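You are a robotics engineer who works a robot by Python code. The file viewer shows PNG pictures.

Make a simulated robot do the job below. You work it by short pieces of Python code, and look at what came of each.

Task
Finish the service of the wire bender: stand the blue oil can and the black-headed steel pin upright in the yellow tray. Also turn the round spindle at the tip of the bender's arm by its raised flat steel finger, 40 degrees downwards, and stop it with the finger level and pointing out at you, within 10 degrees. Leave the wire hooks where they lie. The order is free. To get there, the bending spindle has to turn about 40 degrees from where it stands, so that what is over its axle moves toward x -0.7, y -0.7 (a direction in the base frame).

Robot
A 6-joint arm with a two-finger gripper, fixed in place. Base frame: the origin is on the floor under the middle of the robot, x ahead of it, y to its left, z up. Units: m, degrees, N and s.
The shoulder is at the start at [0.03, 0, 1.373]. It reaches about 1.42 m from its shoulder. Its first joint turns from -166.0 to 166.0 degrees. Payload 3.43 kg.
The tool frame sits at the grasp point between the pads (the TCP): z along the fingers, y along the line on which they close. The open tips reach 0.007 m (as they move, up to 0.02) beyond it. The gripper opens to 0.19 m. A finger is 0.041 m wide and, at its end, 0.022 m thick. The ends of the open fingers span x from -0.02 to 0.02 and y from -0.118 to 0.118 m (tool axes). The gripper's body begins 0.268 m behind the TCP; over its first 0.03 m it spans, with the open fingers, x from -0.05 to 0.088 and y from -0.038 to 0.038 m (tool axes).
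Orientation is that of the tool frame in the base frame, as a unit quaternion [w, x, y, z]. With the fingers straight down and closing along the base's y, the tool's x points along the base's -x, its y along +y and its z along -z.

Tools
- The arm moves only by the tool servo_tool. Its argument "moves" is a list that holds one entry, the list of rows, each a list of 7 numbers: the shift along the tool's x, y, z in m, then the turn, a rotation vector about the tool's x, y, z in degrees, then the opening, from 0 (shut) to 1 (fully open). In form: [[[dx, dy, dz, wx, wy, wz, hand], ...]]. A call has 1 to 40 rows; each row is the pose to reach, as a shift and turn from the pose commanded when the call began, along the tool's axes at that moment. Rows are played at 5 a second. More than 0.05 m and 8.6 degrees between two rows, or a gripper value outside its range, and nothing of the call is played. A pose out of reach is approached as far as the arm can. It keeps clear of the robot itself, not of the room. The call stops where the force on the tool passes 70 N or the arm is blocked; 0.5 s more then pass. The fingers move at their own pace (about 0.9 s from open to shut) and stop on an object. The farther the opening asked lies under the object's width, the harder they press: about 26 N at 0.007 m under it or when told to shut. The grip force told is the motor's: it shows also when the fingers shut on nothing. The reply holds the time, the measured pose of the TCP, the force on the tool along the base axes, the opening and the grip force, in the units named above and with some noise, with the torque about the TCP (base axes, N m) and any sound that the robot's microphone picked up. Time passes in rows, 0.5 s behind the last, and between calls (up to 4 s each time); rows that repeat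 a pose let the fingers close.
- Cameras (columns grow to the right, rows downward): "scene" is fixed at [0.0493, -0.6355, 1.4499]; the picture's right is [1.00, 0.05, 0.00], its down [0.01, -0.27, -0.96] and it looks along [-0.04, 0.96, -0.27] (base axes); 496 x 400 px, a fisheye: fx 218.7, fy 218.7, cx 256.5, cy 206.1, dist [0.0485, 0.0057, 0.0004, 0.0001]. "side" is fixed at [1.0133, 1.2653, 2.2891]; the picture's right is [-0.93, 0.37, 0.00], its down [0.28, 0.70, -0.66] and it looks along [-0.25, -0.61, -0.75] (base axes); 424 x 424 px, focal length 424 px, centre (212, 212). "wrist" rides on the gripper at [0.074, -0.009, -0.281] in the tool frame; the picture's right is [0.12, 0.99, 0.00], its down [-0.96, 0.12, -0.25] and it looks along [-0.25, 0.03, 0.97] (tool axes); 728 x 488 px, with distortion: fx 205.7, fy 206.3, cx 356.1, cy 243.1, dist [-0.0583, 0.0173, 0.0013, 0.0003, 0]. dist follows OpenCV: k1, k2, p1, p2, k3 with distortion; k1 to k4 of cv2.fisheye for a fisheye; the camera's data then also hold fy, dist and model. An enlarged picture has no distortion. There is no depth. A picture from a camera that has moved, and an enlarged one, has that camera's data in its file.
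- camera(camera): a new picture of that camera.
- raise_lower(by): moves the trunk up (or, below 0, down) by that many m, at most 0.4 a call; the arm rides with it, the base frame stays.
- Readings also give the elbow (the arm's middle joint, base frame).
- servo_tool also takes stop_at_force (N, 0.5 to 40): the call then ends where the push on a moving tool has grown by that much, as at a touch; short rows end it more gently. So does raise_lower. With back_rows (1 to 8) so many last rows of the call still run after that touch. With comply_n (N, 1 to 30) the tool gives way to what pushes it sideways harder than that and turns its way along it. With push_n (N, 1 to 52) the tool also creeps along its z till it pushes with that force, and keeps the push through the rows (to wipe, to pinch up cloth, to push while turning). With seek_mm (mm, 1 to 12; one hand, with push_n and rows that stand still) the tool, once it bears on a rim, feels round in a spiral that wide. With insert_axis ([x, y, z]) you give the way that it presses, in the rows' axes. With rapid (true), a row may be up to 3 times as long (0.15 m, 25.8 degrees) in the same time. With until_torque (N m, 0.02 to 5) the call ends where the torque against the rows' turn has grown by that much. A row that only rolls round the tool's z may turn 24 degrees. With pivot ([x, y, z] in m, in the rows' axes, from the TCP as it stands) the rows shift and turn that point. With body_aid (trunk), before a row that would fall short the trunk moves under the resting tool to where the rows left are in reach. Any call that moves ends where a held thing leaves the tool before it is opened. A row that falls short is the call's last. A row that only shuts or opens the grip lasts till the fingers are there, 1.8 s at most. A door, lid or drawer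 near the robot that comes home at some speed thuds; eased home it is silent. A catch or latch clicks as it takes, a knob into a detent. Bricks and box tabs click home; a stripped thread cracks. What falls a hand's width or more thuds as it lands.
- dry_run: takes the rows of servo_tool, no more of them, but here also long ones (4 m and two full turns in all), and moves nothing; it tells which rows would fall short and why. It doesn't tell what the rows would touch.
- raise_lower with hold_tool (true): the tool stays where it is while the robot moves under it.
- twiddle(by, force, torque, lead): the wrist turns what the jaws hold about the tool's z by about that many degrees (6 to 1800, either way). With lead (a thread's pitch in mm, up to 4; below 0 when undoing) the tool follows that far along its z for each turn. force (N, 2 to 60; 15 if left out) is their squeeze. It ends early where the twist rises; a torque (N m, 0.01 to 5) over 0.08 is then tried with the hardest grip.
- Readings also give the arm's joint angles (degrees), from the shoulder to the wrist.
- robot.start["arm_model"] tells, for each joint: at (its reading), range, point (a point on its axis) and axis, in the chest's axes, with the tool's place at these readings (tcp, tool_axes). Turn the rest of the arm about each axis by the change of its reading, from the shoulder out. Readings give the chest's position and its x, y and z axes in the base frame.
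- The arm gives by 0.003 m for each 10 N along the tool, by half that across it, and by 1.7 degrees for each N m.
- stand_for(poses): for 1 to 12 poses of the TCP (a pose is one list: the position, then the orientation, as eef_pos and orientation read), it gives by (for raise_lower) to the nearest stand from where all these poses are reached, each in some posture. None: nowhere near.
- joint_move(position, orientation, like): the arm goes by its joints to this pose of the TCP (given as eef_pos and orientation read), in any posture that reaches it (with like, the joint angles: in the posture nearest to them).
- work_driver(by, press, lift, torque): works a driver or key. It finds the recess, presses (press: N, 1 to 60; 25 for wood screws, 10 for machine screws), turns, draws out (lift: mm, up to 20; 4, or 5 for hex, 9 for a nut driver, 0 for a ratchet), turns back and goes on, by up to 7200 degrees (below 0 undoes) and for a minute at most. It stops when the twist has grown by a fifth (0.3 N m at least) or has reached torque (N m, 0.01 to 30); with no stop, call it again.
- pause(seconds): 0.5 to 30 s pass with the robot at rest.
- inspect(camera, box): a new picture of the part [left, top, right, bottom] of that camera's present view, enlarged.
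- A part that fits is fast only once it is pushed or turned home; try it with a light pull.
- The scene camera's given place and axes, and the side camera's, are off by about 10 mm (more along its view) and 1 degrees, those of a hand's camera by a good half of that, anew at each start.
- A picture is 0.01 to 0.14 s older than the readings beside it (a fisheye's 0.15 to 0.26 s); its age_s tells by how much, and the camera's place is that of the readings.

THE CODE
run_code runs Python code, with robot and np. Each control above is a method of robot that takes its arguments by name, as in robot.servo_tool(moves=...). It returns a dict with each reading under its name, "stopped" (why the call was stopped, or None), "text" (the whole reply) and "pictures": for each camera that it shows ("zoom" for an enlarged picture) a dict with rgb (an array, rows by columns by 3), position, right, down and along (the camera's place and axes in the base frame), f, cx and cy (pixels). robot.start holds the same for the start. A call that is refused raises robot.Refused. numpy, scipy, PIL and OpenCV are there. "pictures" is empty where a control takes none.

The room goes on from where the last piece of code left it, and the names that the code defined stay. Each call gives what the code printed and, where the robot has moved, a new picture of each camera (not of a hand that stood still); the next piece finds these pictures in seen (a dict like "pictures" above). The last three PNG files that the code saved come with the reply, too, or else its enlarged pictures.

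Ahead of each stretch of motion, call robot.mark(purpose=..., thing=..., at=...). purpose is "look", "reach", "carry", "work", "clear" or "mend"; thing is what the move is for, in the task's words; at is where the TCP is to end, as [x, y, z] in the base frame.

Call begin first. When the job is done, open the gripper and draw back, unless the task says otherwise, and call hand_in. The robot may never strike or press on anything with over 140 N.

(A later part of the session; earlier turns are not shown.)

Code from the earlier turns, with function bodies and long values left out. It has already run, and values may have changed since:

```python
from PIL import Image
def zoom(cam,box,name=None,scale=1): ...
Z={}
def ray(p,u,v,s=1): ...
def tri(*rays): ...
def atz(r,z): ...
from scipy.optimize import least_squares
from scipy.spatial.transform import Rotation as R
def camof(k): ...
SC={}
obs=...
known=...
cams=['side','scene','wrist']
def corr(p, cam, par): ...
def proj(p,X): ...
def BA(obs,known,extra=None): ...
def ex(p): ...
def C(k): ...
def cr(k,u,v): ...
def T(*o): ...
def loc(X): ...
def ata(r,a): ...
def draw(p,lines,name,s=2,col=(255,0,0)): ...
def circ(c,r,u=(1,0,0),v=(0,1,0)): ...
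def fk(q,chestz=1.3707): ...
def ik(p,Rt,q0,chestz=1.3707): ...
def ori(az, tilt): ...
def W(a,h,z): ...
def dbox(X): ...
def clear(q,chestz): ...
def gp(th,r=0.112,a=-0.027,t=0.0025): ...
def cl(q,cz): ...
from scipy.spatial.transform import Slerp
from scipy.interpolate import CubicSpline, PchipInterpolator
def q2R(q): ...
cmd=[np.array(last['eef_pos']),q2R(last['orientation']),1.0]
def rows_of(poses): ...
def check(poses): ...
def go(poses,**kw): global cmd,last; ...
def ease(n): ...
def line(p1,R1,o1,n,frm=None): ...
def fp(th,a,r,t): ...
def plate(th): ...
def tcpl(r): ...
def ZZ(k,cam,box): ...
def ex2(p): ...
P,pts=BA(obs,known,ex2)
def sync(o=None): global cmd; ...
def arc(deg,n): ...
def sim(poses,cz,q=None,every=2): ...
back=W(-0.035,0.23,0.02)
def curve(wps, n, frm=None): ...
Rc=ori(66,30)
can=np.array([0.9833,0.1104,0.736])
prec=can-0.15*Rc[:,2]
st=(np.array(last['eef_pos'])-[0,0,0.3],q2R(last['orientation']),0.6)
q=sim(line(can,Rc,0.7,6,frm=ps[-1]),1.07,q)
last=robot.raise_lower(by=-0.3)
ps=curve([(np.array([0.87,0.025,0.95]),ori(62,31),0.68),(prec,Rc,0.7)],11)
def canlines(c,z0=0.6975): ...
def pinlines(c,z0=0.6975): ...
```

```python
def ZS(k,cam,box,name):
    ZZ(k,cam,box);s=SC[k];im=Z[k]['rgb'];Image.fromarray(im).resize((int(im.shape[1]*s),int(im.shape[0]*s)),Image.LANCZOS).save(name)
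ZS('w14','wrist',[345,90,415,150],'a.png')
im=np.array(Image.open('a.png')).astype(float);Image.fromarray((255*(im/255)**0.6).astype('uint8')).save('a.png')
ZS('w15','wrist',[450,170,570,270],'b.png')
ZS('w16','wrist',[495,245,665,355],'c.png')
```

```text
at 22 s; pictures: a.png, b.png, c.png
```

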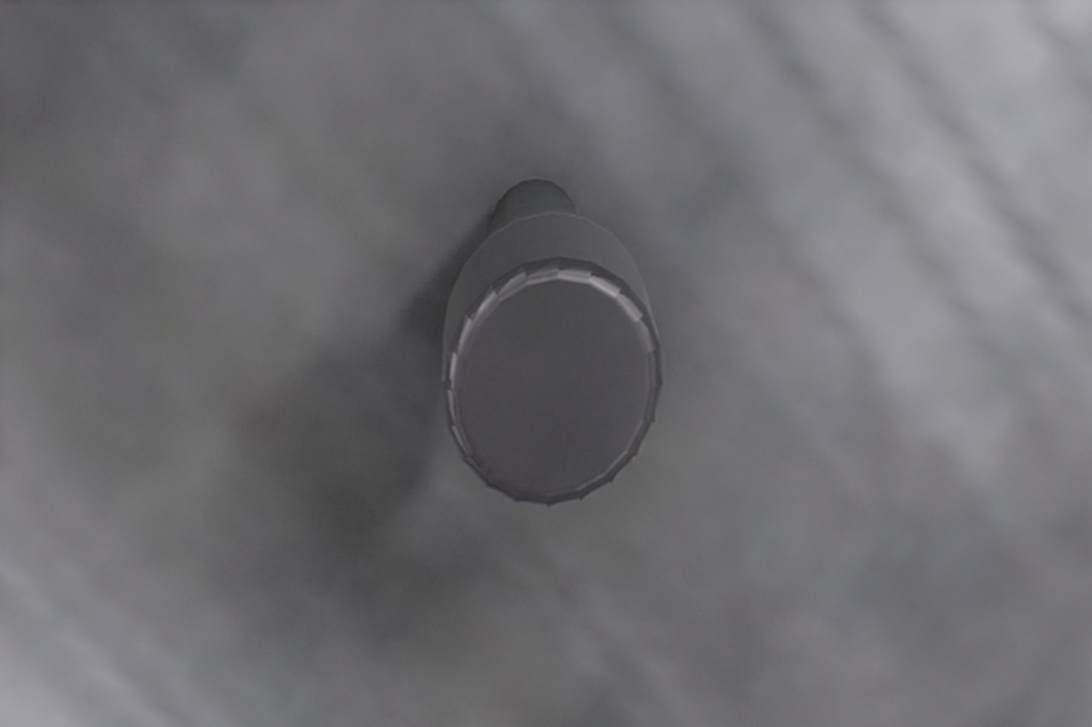

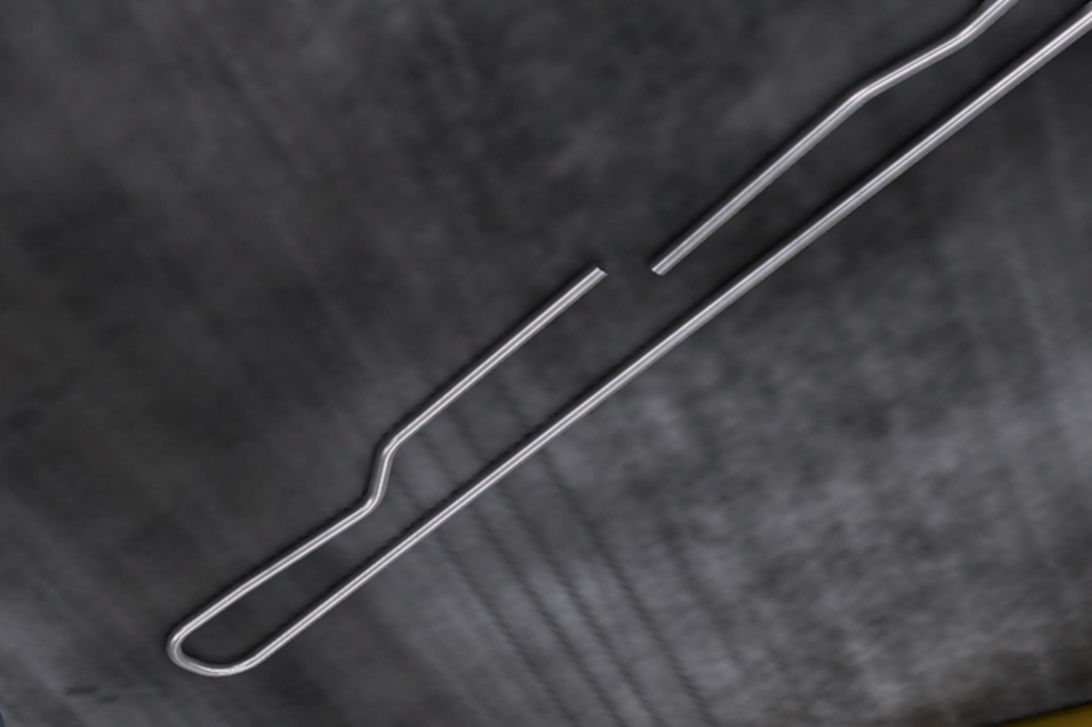

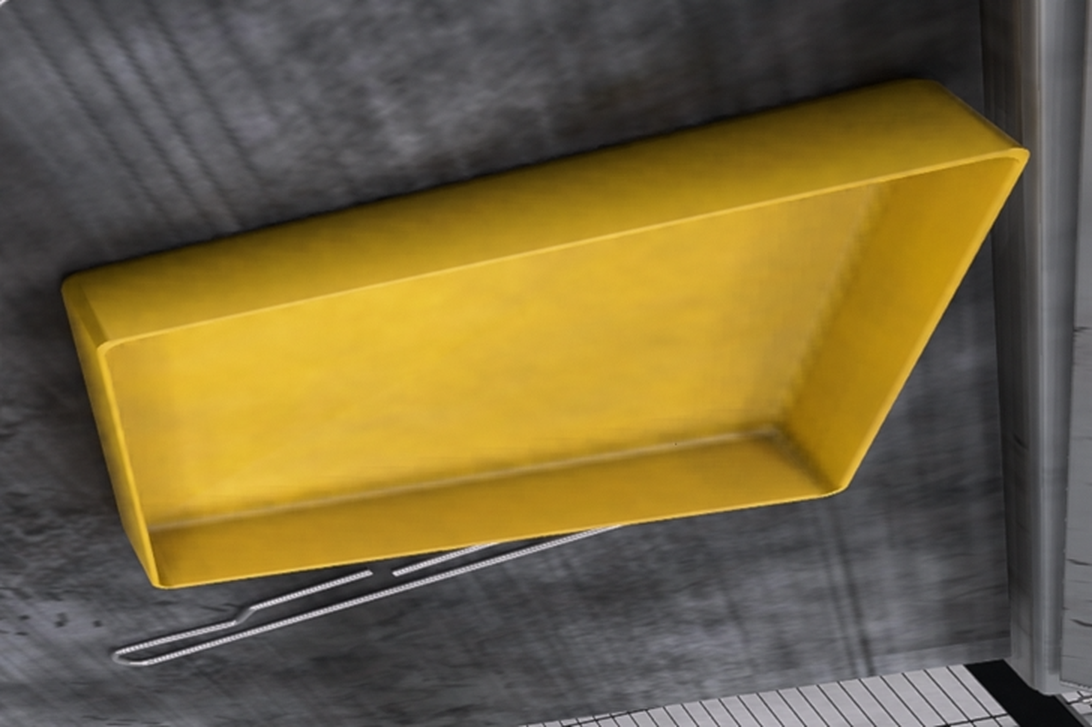

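```python
add={'tA':('w16',1024,151),'tB':('w16',102,346),'tC':('w16',160,586),'tD':('w16',843,491),'h2n':('w16',394,573),'h2f':('w16',371,573),
'pintop':('w14',553,382),'h1n':('w15',656,271),'h1f':('w15',602,271),'h1k1':('w15',389,450),'h1k2':('w15',374,503),'h1k3':('w15',858,97),'h1k4':('w15',967,36),'neck':('w13',500,499)}
for n,o in add.items(): obs[n].append(o)
def BA2(obs,known,extra=None):
    names=list(obs)
    keys=sorted({k for n in names for k,_,_ in obs[n] if k[0]=='w'})
    X0=[known[n][0] if n in known else tri(*[cr(*o) for o in obs[n]])[0] for n in names]
    nk=len(keys);b=18+6*nk
    x0=np.r_[np.ravel([P[c] for c in cams]),np.zeros(6*nk),np.ravel(X0)]
    def res(x):
        out=[];Pp={c:x[6*i:6*i+6] for i,c in enumerate(cams)};cc={}
        for c in cams:
            s=0.6 if c=='wrist' else 1
            out+=list(Pp[c][:3]/(np.array([0.007,0.007,0.010])*s))+list(Pp[c][3:]/(np.radians(0.6)*s))
        for i,k in enumerate(keys):
            d=x[18+6*i:24+6*i];out+=list(d[:3]/0.0005)+list(d[3:]/np.radians(0.08));cc[k]=corr(Z[k],'wrist',Pp['wrist']+d)
        for j,n in enumerate(names):
            X=x[b+3*j:b+3+3*j]
            for k,u,v in obs[n]:
                if k not in cc: cc[k]=corr(Z[k],camof(k),Pp[camof(k)])
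                out+=list((proj(cc[k],X)*SC[k]-[u,v])/2.0)
            if n in known: out+=list((X-known[n][0])/known[n][1])
        if extra: out+=list(extra({n:x[b+3*j:b+3+3*j] for j,n in enumerate(names)}))
        return np.array(out)
    s=least_squares(res,x0,loss='soft_l1',x_scale=0.01,max_nfev=40);x=s.x
    Pp={c:x[6*i:6*i+6] for i,c in enumerate(cams)};pt={n:x[b+3*j:b+3+3*j] for j,n in enumerate(names)}
    cov=np.linalg.inv(s.jac.T@s.jac)
    for j,n in enumerate(names): print(n,np.round(pt[n],4),np.round(np.sqrt(np.diag(cov)[b+3*j:b+3+3*j]),4))
    for c in cams: print(c,np.round(Pp[c][:3],4),np.round(np.degrees(Pp[c][3:]),2))
    print('rms',np.sqrt(np.mean(s.fun**2)))
    return Pp,pt
P,pts=BA2(obs,known,ex2)
draw(C('w13'),canlines(pts['neck'],pts['pinfoot'][2]),'a.png',1.5)
```

```text
tA [0.3357 0.4102 0.7381] [0.0017 0.0017 0.0022]
tB [0.619  0.4877 0.7383] [0.0014 0.0018 0.0022]
tC [0.5377 0.7894 0.7383] [0.0019 0.0022 0.0022]
tD [0.2535 0.7127 0.7381] [0.0022 0.0022 0.0023]
h2n [0.3711 0.8895 0.7025] [0.0023 0.0023 0.0022]
h2f [0.3863 0.8842 0.7032] [0.0023 0.0023 0.0022]
pintop [ 0.8757 -0.0757  0.7783] [0.0011 0.0013 0.0023]
pinfoot [ 0.8757 -0.0758  0.7   ] [0.0013 0.0014 0.0024]
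h1n [0.6254 0.1811 0.7027] [0.0011 0.0013 0.0022]
h1f [0.6401 0.1765 0.7032] [0.0011 0.0013 0.0022]
h1k1 [0.6886 0.2335 0.7027] [0.0011 0.0014 0.0022]
h1k2 [0.6906 0.2579 0.7034] [0.0011 0.0014 0.0022]
h1k3 [0.5896 0.1346 0.7022] [0.0012 0.0013 0.0022]
h1k4 [0.5704 0.1234 0.7027] [0.0012 0.0013 0.0022]
fing+ [ 0.6213 -0.11    1.5315] [0.0013 0.002  0.0022]
fing- [ 0.622  -0.3296  1.5309] [0.0016 0.0031 0.0025]
P2 [0.8114 0.1457 1.4637] [0.0007 0.0007 0.002 ]
P1 [0.8449 0.1117 1.4643] [0.0007 0.0008 0.002 ]
sppin [0.876  0.2318 1.3672] [0.0007 0.0009 0.0021]
cone [0.879  0.2182 1.3733] [0.0007 0.0009 0.002 ]
P3 [0.8591 0.1933 1.4096] [0.0008 0.0009 0.0021]
P4 [0.8933 0.1589 1.4085] [0.0009 0.001  0.0021]
neck [0.9842 0.1103 0.8276] [0.0013 0.0019 0.0025]
pad-+ [0.8519 0.0903 1.5392] [0.0007 0.0007 0.0021]
pad-- [0.8785 0.1173 1.5383] [0.0007 0.0007 0.0021]
pad++ [0.7928 0.1497 1.5391] [0.0007 0.0007 0.0021]
pad+- [0.819  0.1763 1.5395] [0.0007 0.0007 0.0021]
side [0.004  0.0032 0.0013] [ 0.46 -0.42 -0.04]
scene [0.0008 0.0048 0.0007] [0.18 0.18 0.57]
wrist [ 0.0096 -0.002   0.0002] [-0.2   0.08 -0.02]
rms 0.5645345639902989
at 22 s; pictures: a.png
```

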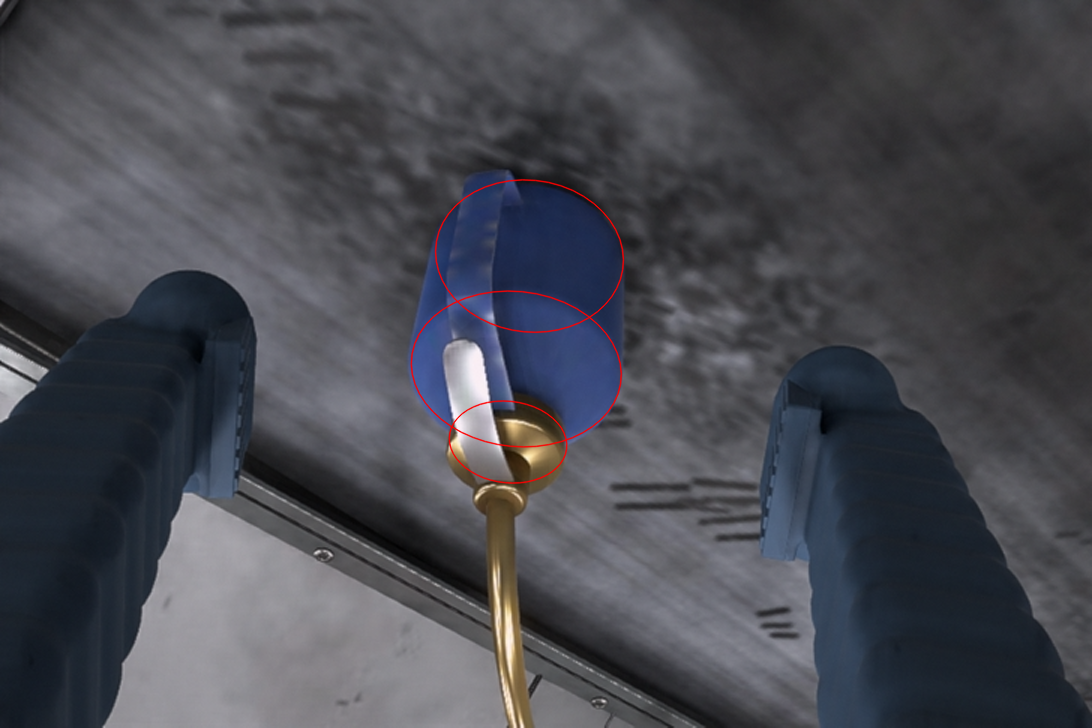

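```python
sync()
canG=np.array([0.9842,0.1103,0.745])+0.006*Rc[:,2]
ps=line(canG,Rc,0.58,8)
ps+=[(canG,Rc,0.0)]
print(check(ps))
robot.mark(purpose='reach',thing="the blue oil can",at=canG.tolist())
r=go(ps)
gripcan=(np.array(last['eef_pos']),q2R(last['orientation']))
draw(ZZ('w17','wrist',[280,180,430,310]),canlines(pts['neck'],0.7),'a.png',1.5)
draw(ZZ('s13','side',[85,210,165,290]),canlines(pts['neck'],0.7),'b.png',2)
```

```text
(9, np.float64(0.0283), np.float64(0.04))
t: 24.9
eef_pos: [0.9869, 0.114, 0.7412]
orientation: [0.22, -0.527, 0.809, 0.14]
wrist_force: [0.5, 0.9, 2.4]
torque: [0.01, -0.04, 0.0]
opening: 0.079
gripper_force: 25.8
joint angles: [5.0, 58.2, 0.0, 70.5, 39.6, 47.8, -97.4]
elbow: [0.5377, -0.0458, 1.3369]
joints allow a turn about the tool's z of: [270.0, -70.0]
trunk travel left (down, up): [-0.05, 0.39]
chest position: [0.0018, -0.0001, 1.0722]
chest axes: [[1.0, 0.0, -0.0011], [0.0, 1.0, 0.0], [0.0011, 0.0, 1.0]]
err [0.0015 0.001  0.0014] [ 0.08 -0.37  0.08]
at 25 s; pictures: scene, wrist, side, a.png, b.png
```

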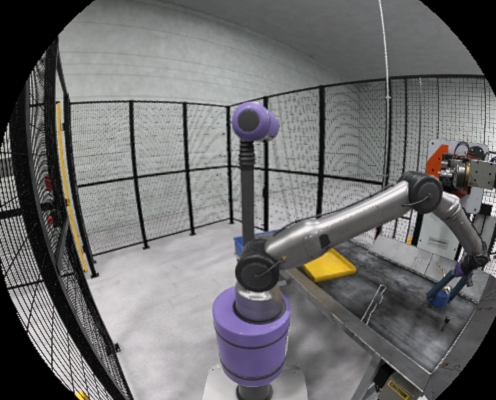

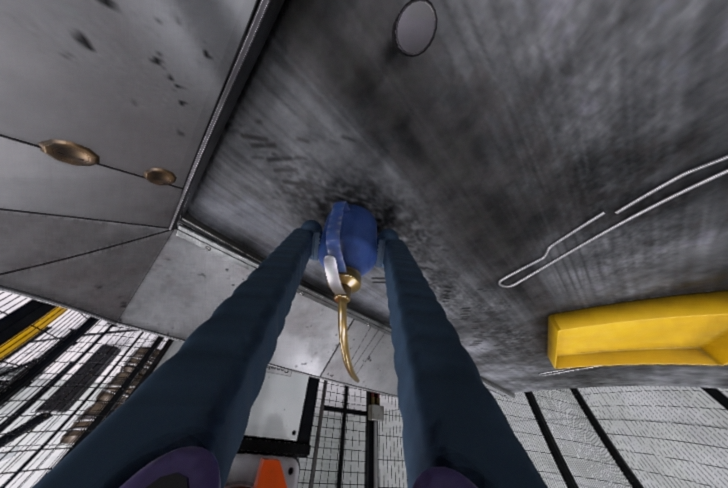

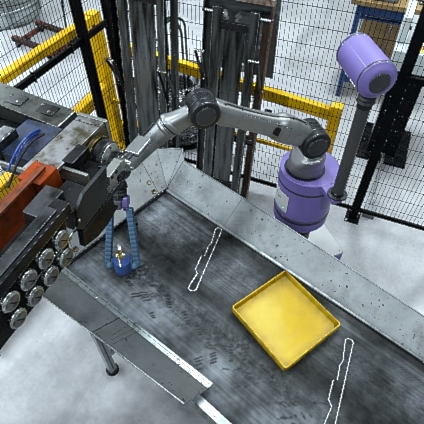

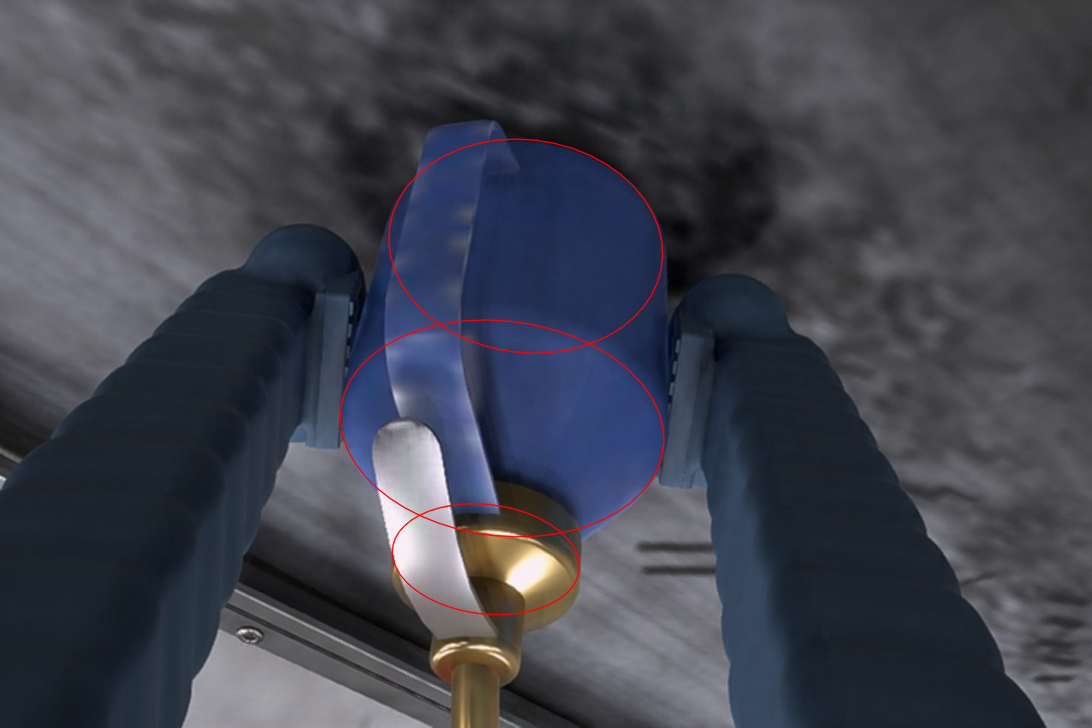

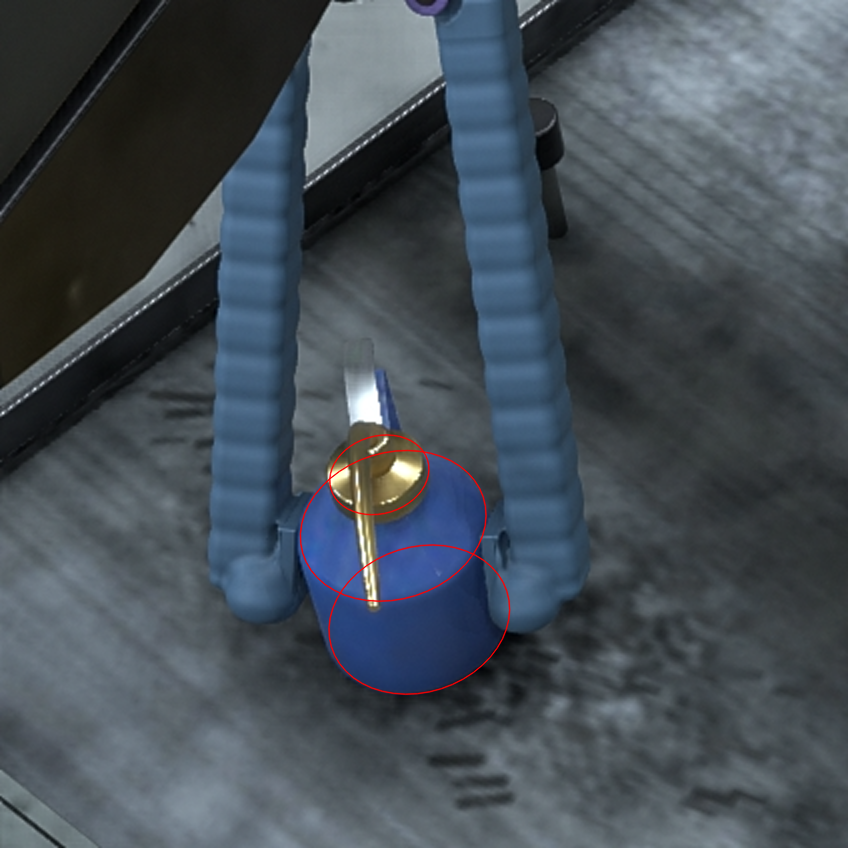

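```python
tc=np.mean([pts[k] for k in ('tA','tB','tC','tD')],0);tu=pts['tB']-pts['tA'];tu[2]=0;tu/=np.linalg.norm(tu);tv=np.cross([0,0,1],tu)
Rz=lambda d:R.from_rotvec([0,0,np.radians(d)]).as_matrix()
canT=tc+0.03*tu+0.025*tv;canT[2]=0.7
g0=cmd[0].copy();R0=cmd[1].copy()
def at(xy,z): return np.array([xy[0],xy[1],z])
dz=42
off=Rz(dz)@(g0-np.array([0.9842,0.1103,0.7]))
end=canT+off
wps=[(g0+[-0.008,0.004,0.045],R0,0),(np.array([0.90,0.19,0.82]),Rz(5)@R0,0),(np.array([0.70,0.41,0.83]),Rz(23)@R0,0),(at(end+[0.05,-0.045,0],0.82),Rz(dz-2)@R0,0),(at(end+[0.004,-0.004,0],0.785),Rz(dz)@R0,0),(at(end,0.755),Rz(dz)@R0,0)]
ps=curve(wps,28)
print(canT,end,check(ps));q=sim(ps,1.072)
print(robot.dry_run(moves=[rows_of(ps)])['text'])
```

```text
[0.4588303  0.63202479 0.7       ] [0.45790325 0.63487796 0.73980385] (28, np.float64(0.0368), np.float64(2.38))
0 [0.985 0.113 0.744] [  5  58   0  70  39  48 -97] 0.0 {'upper': 0.289, 'fore': 0.199, 'elb': 0.207, 'hand': 0.226, 'cam': 0.352} tcp 0.499
2 [0.981 0.115 0.775] [  5  56   0  71  38  50 -95] 0.0 {'upper': 0.296, 'fore': 0.188, 'elb': 0.206, 'hand': 0.201, 'cam': 0.325} tcp 0.468
4 [0.947 0.143 0.808] [  3  51   0  76  39  49 -97] 0.0 {'upper': 0.309, 'fore': 0.166, 'elb': 0.204, 'hand': 0.177, 'cam': 0.297} tcp 0.436
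6 [0.897 0.193 0.82 ] [   0   47    0   84   41   46 -100] 0.0 {'upper': 0.325, 'fore': 0.146, 'elb': 0.204, 'hand': 0.165, 'cam': 0.283} tcp 0.423
8 [0.847 0.246 0.825] [  -3   44    0   90   43   44 -103] 0.0 {'upper': 0.339, 'fore': 0.132, 'elb': 0.206, 'hand': 0.164, 'cam': 0.277} tcp 0.418
10 [0.799 0.302 0.828] [  -8   42    0   95   45   43 -106] 0.0 {'upper': 0.354, 'fore': 0.127, 'elb': 0.217, 'hand': 0.164, 'cam': 0.282} tcp 0.419
12 [0.75  0.357 0.829] [ -12   40    0   99   46   41 -108] 0.0 {'upper': 0.371, 'fore': 0.144, 'elb': 0.236, 'hand': 0.16, 'cam': 0.274} tcp 0.433
14 [0.699 0.411 0.83 ] [ -17   38    0  102   48   40 -110] 0.0 {'upper': 0.391, 'fore': 0.178, 'elb': 0.262, 'hand': 0.179, 'cam': 0.265} tcp 0.46
16 [0.647 0.462 0.829] [ -22   37    0  105   49   39 -111] 0.0 {'upper': 0.412, 'fore': 0.206, 'elb': 0.294, 'hand': 0.206, 'cam': 0.272} tcp 0.497
18 [0.593 0.512 0.827] [ -27   37    0  107   51   38 -112] 0.0 {'upper': 0.435, 'fore': 0.242, 'elb': 0.33, 'hand': 0.242, 'cam': 0.294} tcp 0.543
20 [0.539 0.562 0.823] [ -33   36    0  108   52   37 -113] 0.0 {'upper': 0.458, 'fore': 0.288, 'elb': 0.368, 'hand': 0.288, 'cam': 0.327} tcp 0.596
22 [0.491 0.605 0.814] [ -38   37    0  108   54   35 -114] 0.0 {'upper': 0.478, 'fore': 0.339, 'elb': 0.405, 'hand': 0.339, 'cam': 0.37} tcp 0.65
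24 [0.462 0.631 0.785] [ -41   39    0  109   58   33 -117] 0.0 {'upper': 0.483, 'fore': 0.378, 'elb': 0.426, 'hand': 0.378, 'cam': 0.412} tcp 0.698
26 [0.458 0.635 0.758] [ -42   41    0  110   62   31 -121] 0.0 {'upper': 0.476, 'fore': 0.389, 'elb': 0.426, 'hand': 0.39, 'cam': 0.431} tcp 0.72
27 [0.458 0.635 0.755] [ -42   42    0  110   62   31 -122] 0.0 {'upper': 0.474, 'fore': 0.389, 'elb': 0.426, 'hand': 0.391, 'cam': 0.433} tcp 0.722
every row is in reach
at 25 s; pictures: scene, wrist, side
```

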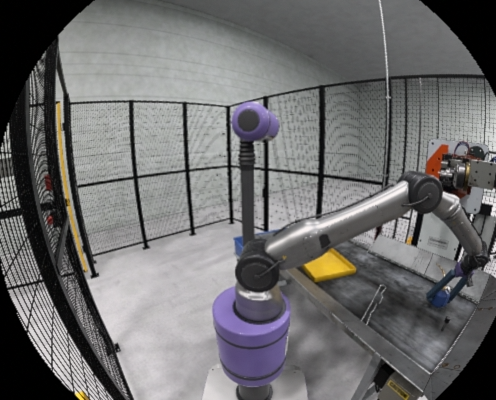

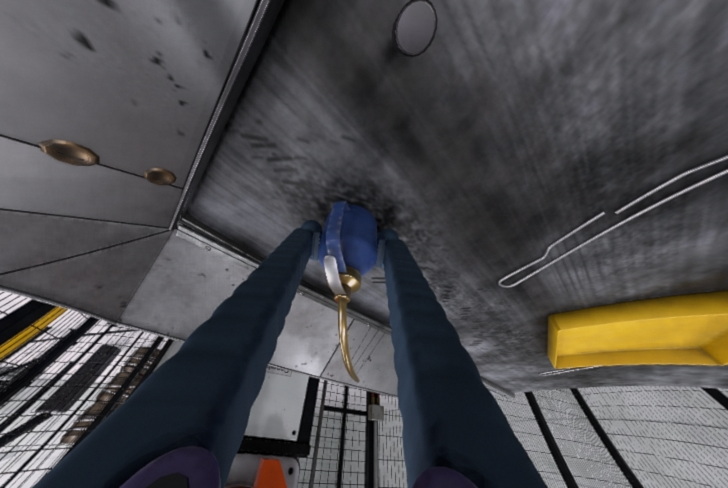

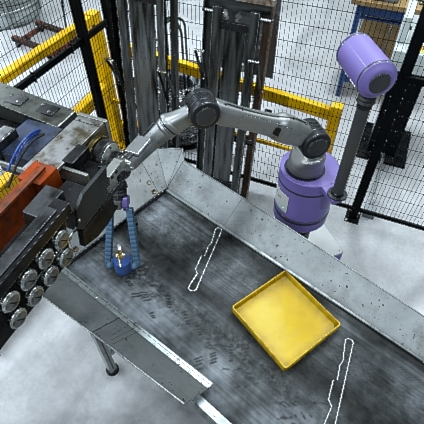

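```python
wps=[(g0+[-0.01,0.002,0.035],R0,0),(np.array([0.88,0.155,0.79]),Rz(4)@R0,0),(np.array([0.71,0.31,0.802]),Rz(17)@R0,0),(np.array([0.585,0.485,0.82]),Rz(31)@R0,0),(at(end+[0.04,-0.045,0],0.815),Rz(dz-2)@R0,0),(at(end+[0.004,-0.004,0],0.785),Rz(dz)@R0,0),(at(end,0.757),Rz(dz)@R0,0)]
ps=curve(wps,28)
print(check(ps))
q=np.array(last['joint angles'],float);m=1
for p,Rt,o in ps:
    q,e=ik(p,Rt,q,1.072);m=min(m,min(cl(q,1.072).values()))
print('least clearance',m);assert m>0.16
robot.mark(purpose='carry',thing="the blue oil can",at=at(end,0.744).tolist())
r=go(ps)
draw(ZZ('w18','wrist',[250,130,470,330]),canlines(canT,0.717),'a.png',1.5)
draw(ZZ('s14','side',[225,250,350,375]),canlines(canT,0.717),'b.png',2)
draw(ZZ('c13','scene',[288,215,368,295]),canlines(canT,0.717),'c.png',2)
```

```text
(28, np.float64(0.0365), np.float64(2.39))
least clearance 0.176
t: 31.4
eef_pos: [0.4588, 0.6353, 0.7571]
orientation: [-0.152, 0.782, -0.567, -0.21]
wrist_force: [-0.3, 0.6, -3.2]
torque: [0.0, 0.04, 0.0]
opening: 0.079
gripper_force: 26.1
joint angles: [-41.6, 41.3, 0.0, 109.7, 62.1, 31.3, -121.6]
elbow: [0.3353, 0.2748, 1.4717]
joints allow a turn about the tool's z of: [290.0, -50.0]
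trunk travel left (down, up): [-0.05, 0.39]
chest position: [0.0015, 0.0002, 1.0721]
chest axes: [[1.0, 0.0, -0.0009], [0.0, 1.0, -0.0003], [0.0009, 0.0003, 1.0]]
err [0.0009 0.0004 0.0001] [0.04 0.04 0.12]
at 31 s; pictures: scene, wrist, side, a.png, b.png, c.png
```

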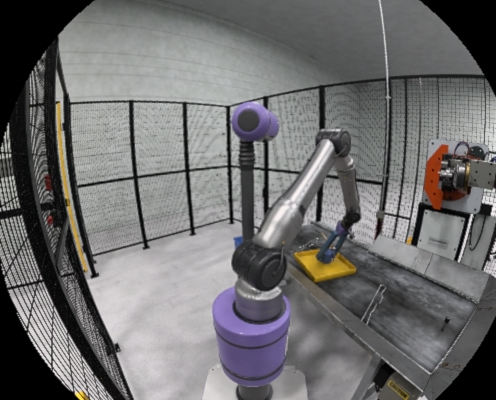

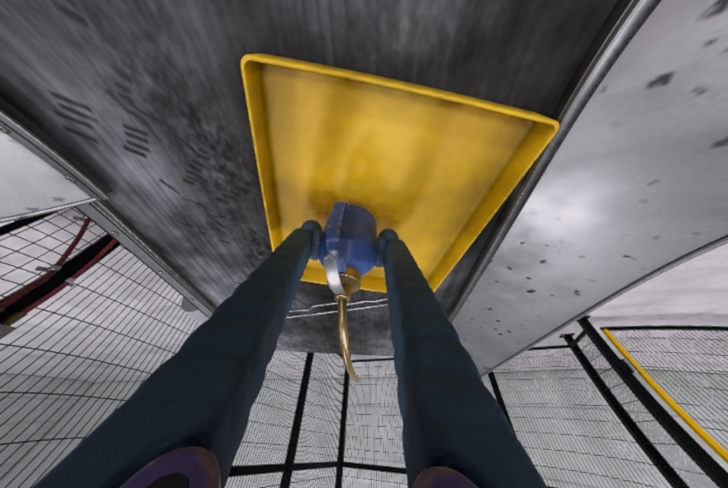

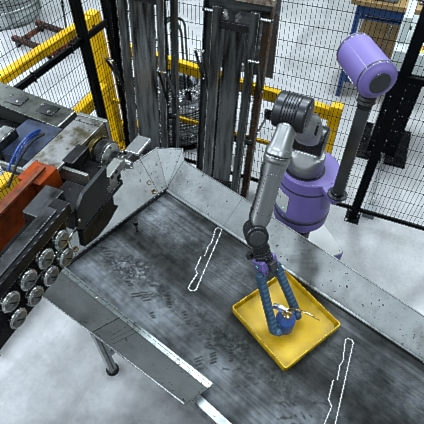

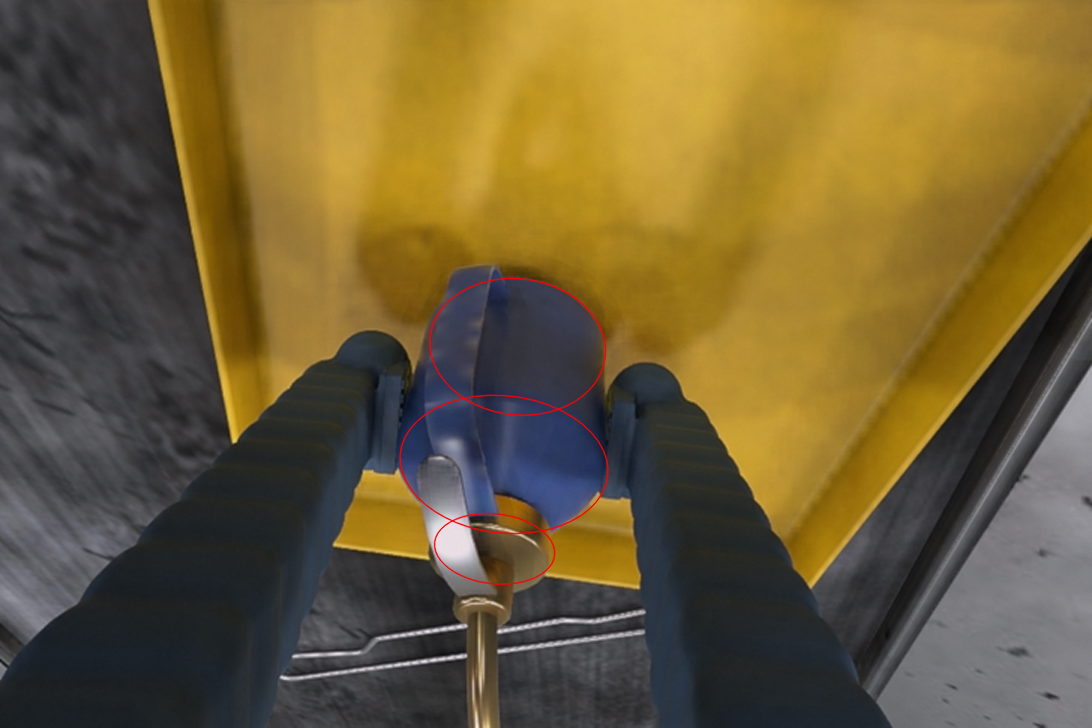

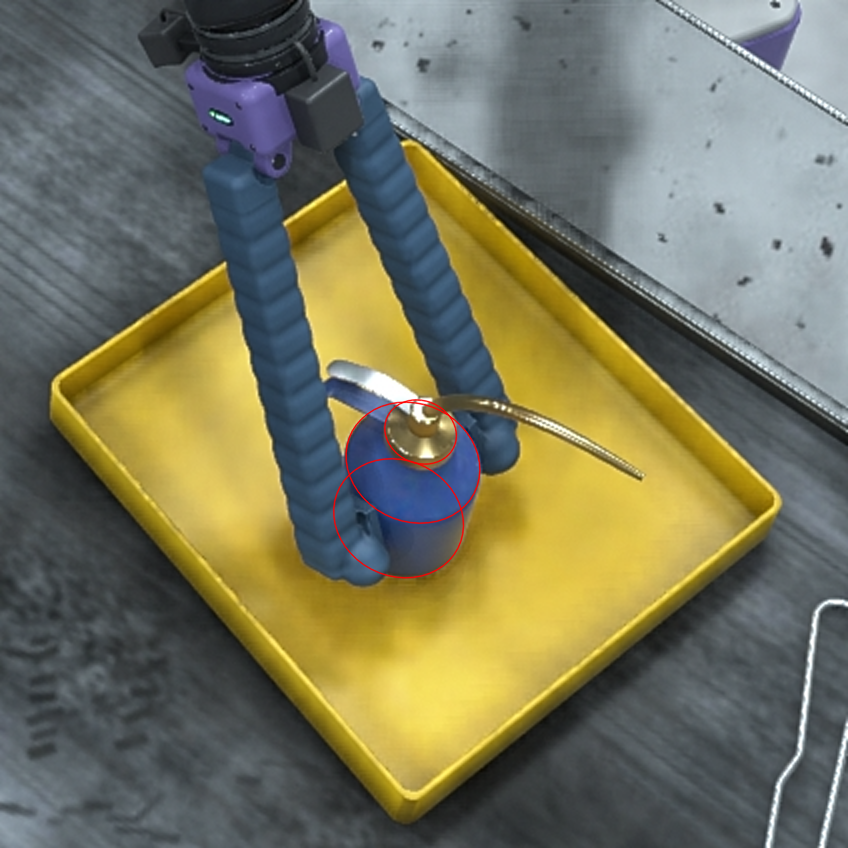

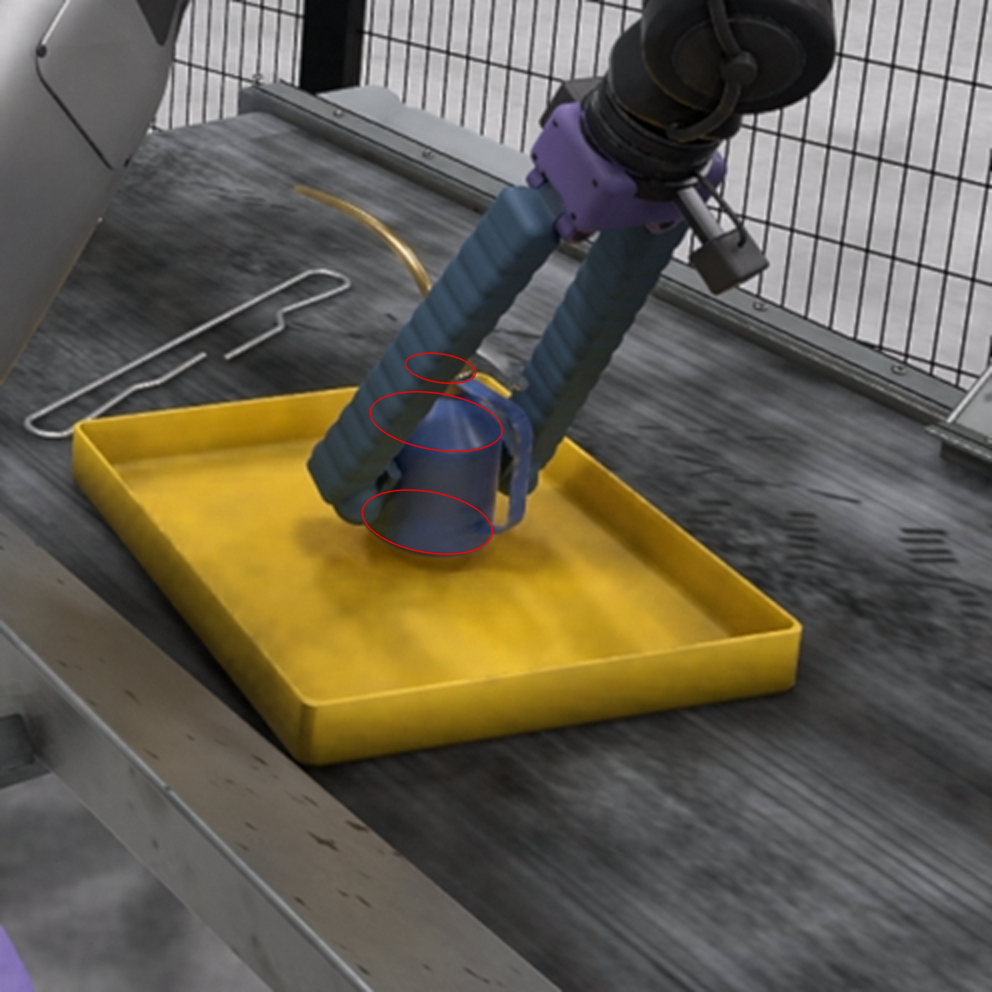

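```python
ps=[(cmd[0]+[0,0,-0.002*(i+1)],cmd[1],0) for i in range(10)]
robot.mark(purpose='carry',thing="the blue oil can",at=at(end,0.744).tolist())
r=go(ps,stop_at_force=4)
```

```text
t: 33.4
eef_pos: [0.4582, 0.6358, 0.7453]
orientation: [-0.154, 0.782, -0.567, -0.209]
wrist_force: [0.1, 0.1, -2.2]
torque: [0.05, -0.1, -0.01]
opening: 0.079
gripper_force: 25.6
joint angles: [-41.7, 42.2, 0.0, 110.0, 64.2, 30.6, -123.9]
elbow: [0.3417, 0.276, 1.4626]
joints allow a turn about the tool's z of: [290.0, -50.0]
trunk travel left (down, up): [-0.05, 0.39]
chest position: [0.0014, -0.0, 1.0721]
chest axes: [[1.0, 0.0, -0.0008], [0.0, 1.0, -0.0001], [0.0008, 0.0001, 1.0]]
stopped in row 8: the force on the tool changed by as much as was asked; the commanded pose now lies on the row's line, as far along as the tool got
err [0.0003 0.0009 0.0083] [ 0.15 -0.18  0.05]
at 33 s; pictures: scene, wrist, side
```

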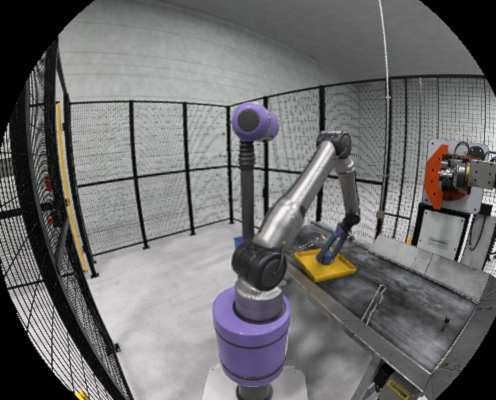

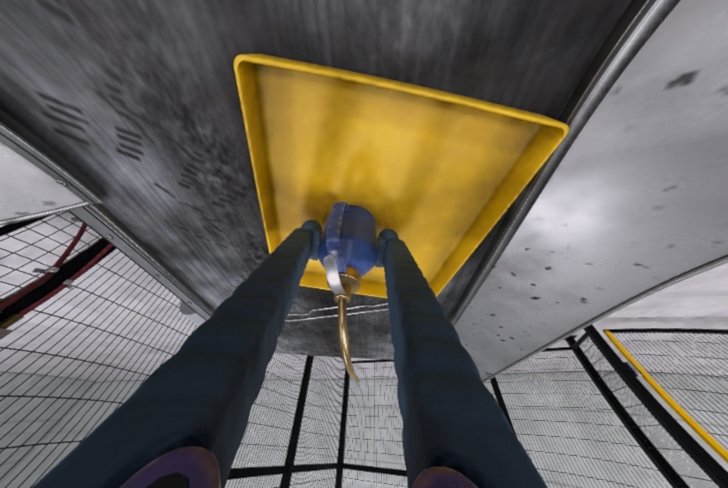

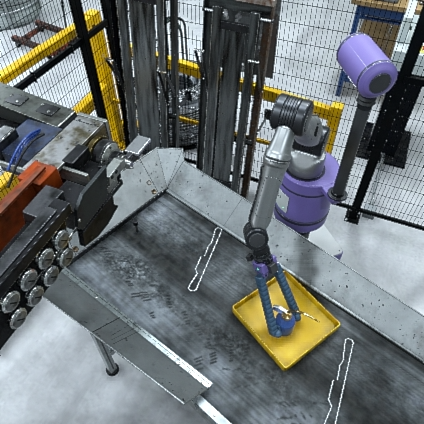

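```python
def least(ps,cz=1.072):
    q=np.array(last['joint angles'],float);m=1;w=180
    for p,Rt,o in ps:
        q,e=ik(p,Rt,q,cz);m=min(m,min(cl(q,cz).values()));w=min(w,q[5])
    return m,w,np.round(q)
Rp=ori(55,0)
pin=np.array([0.8757,-0.0757,0.7665])
p0=cmd[0]+[0,0,-0.001];R0=cmd[1].copy()
rel=[(p0,R0,0.0),(p0,R0,0.6)]
b1=p0-0.10*R0[:,2];b2=p0-0.155*R0[:,2]+[0.008,-0.01,0]
wps=[(b1,R0,0.6),(b2,R0,0.6),(np.array([0.55,0.39,0.885]),ori(92,22),0.52),(np.array([0.64,0.13,0.845]),ori(70,10),0.42),(np.array([0.76,-0.03,0.828]),ori(58,2),0.36),(at(pin,0.825),Rp,0.34)]
mv=curve(wps,31,frm=rel[-1])
print(check(rel+mv),least(mv));print(robot.dry_run(moves=[rows_of(rel+mv)])['text'])
assert least(mv)[0]>0.135
robot.mark(purpose='clear',thing="the blue oil can",at=b2.tolist())
r=go(rel)
assert last['opening']>0.105
robot.mark(purpose='reach',thing="the black-headed steel pin",at=pin.tolist())
r=go(mv)
draw(ZZ('w19','wrist',[300,190,400,280]),pinlines(pin,0.7),'a.png',1.5)
draw(ZZ('s15','side',[225,250,350,375]),canlines(canT,0.704),'b.png',2)
draw(ZZ('c14','scene',[425,280,470,340]),pinlines(pin,0.7)+tcpl(last),'c.png',2)
```

```text
(33, np.float64(0.038), np.float64(4.08)) (0.146, np.float64(30.737897887864317), array([  5.,  48.,   0.,  72.,   0.,  60., -60.]))
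every row is in reach
t: 34.1
eef_pos: [0.4579, 0.6354, 0.7437]
orientation: [-0.153, 0.782, -0.567, -0.209]
wrist_force: [0.1, -0.2, -1.2]
torque: [0.01, 0.02, 0.0]
opening: 0.1136
gripper_force: 0.1
joint angles: [-41.7, 42.3, 0.0, 109.9, 64.1, 30.6, -123.8]
elbow: [0.3446, 0.2784, 1.4645]
joints allow a turn about the tool's z of: [290.0, -50.0]
trunk travel left (down, up): [-0.05, 0.39]
chest position: [0.0014, -0.0, 1.0721]
chest axes: [[1.0, 0.0, -0.0007], [0.0, 1.0, -0.0001], [0.0007, 0.0001, 1.0]]
err [-0.0003 -0.0004 -0.0006] [-0.09  0.06  0.02]
t: 40.9
eef_pos: [0.8771, -0.077, 0.8259]
orientation: [0.002, -0.463, 0.886, 0.0]
wrist_force: [0.4, 0.3, -0.2]
torque: [0.0, 0.02, 0.03]
opening: 0.0643
gripper_force: 0.1
joint angles: [5.3, 47.9, 0.0, 72.5, 0.2, 59.3, -60.5]
elbow: [0.4801, -0.0422, 1.423]
joints allow a turn about the tool's z of: [230.0, -110.0]
trunk travel left (down, up): [-0.05, 0.39]
chest position: [0.0018, -0.0001, 1.0721]
chest axes: [[1.0, 0.0, -0.0011], [0.0, 1.0, 0.0], [0.0011, 0.0, 1.0]]
err [ 0.0014 -0.0013  0.0009] [ 0.11 -0.2   0.18]
at 41 s; pictures: scene, wrist, side, a.png, b.png, c.png
```

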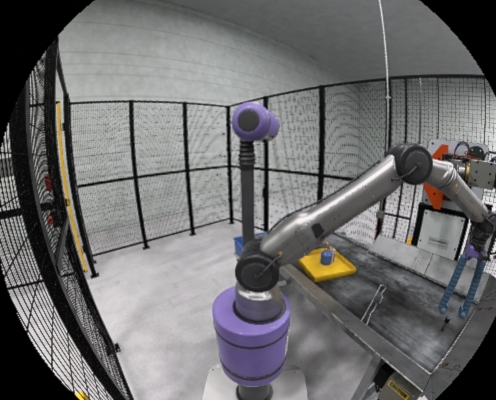

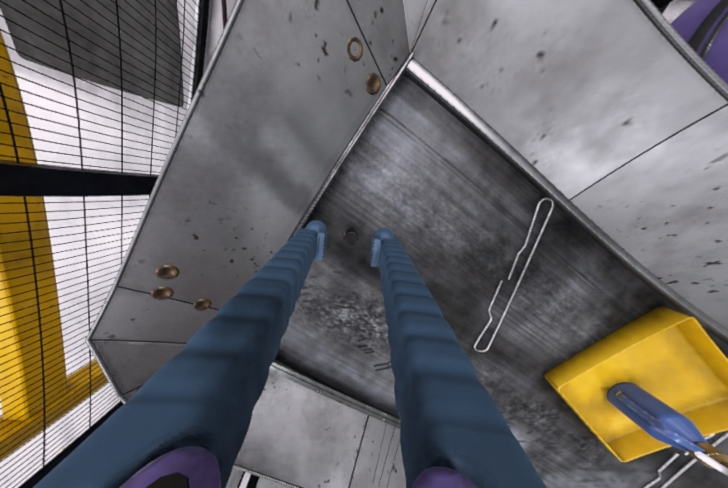

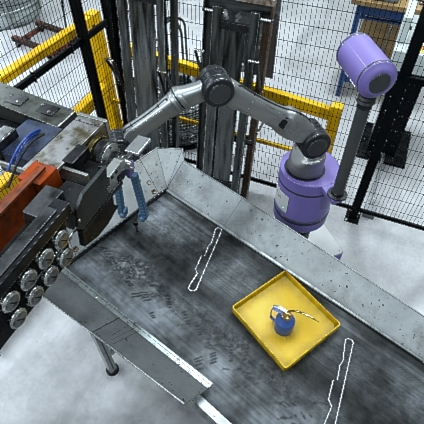

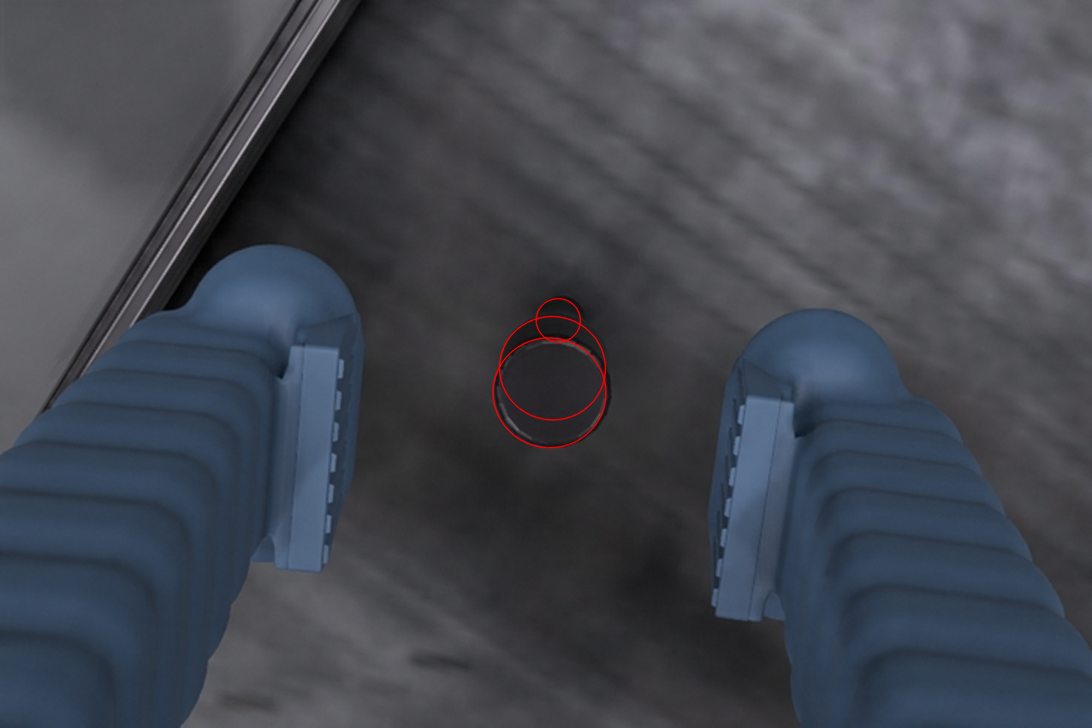

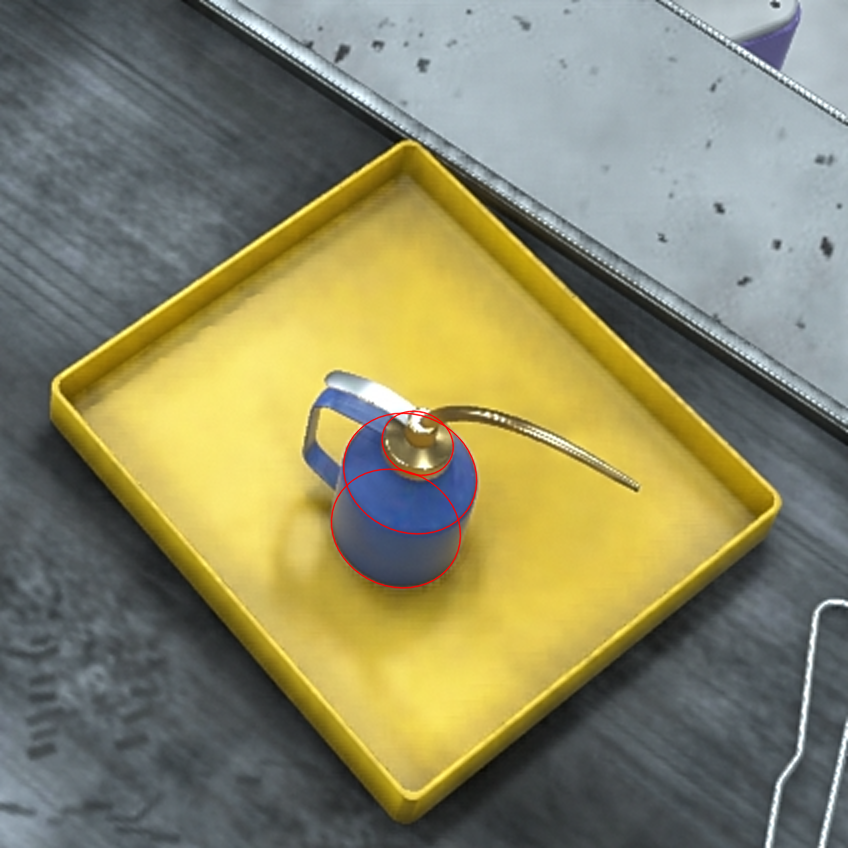

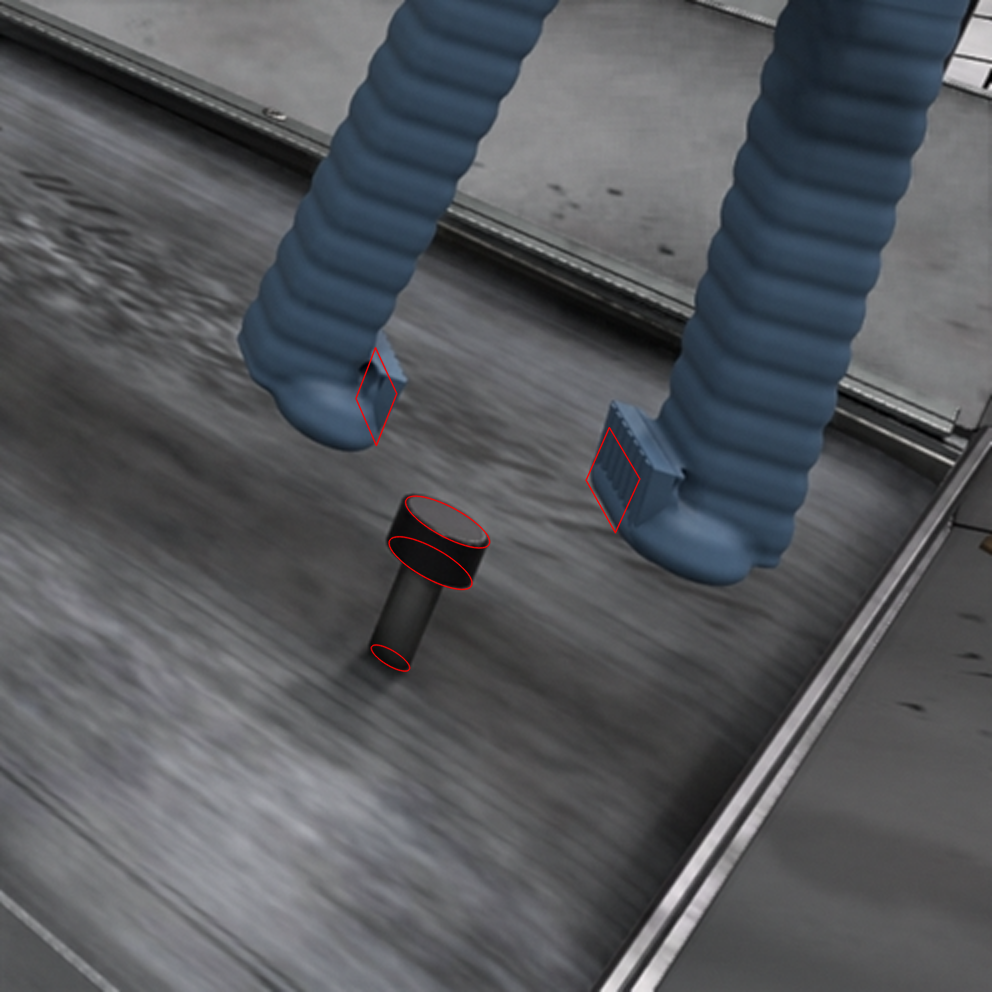

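```python
sync()
X=atz(cr('w19',552,393),0.7783);print('pin top now',X)
pinG=at(0.5*(X+pin),0.759)
ps=line(pinG,Rp,0.25,7)
ps+=[(pinG,Rp,o) for o in (0.19,0.15,0.11,0.0)]
print(check(ps))
robot.mark(purpose='reach',thing="the black-headed steel pin",at=pinG.tolist())
r=go(ps)
grippin=(np.array(last['eef_pos']),q2R(last['orientation']))
draw(ZZ('w20','wrist',[315,210,385,275]),pinlines(pin,0.7),'a.png',1.5)
draw(ZZ('s16','side',[115,200,160,245]),pinlines(pin,0.7),'b.png',2)
draw(ZZ('c15','scene',[432,305,460,340]),pinlines(pin,0.7),'c.png',2)
```

```text
pin top now [ 0.87517545 -0.07557516  0.7783    ]
(11, np.float64(0.0149), np.float64(0.06))
t: 44.6
eef_pos: [0.8739, -0.0759, 0.7579]
orientation: [-0.001, -0.461, 0.888, 0.002]
wrist_force: [-0.9, 0.2, 0.9]
mean force: [-0.14, -0.11, 0.04]
torque: [0.01, 0.02, 0.01]
opening: 0.0199
gripper_force: 26.1
joint angles: [5.1, 51.4, 0.0, 74.9, 0.1, 53.8, -60.1]
elbow: [0.5034, -0.0423, 1.395]
joints allow a turn about the tool's z of: [230.0, -110.0]
trunk travel left (down, up): [-0.05, 0.39]
chest position: [0.0016, 0.0011, 1.0704]
chest axes: [[1.0, 0.0, -0.0013], [0.0, 1.0, 0.0], [0.0013, 0.0, 1.0]]
err [-0.0015 -0.0003 -0.0011] [ 0.15  0.21 -0.13]
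at 45 s; pictures: scene, wrist, side, a.png, b.png, c.png
```

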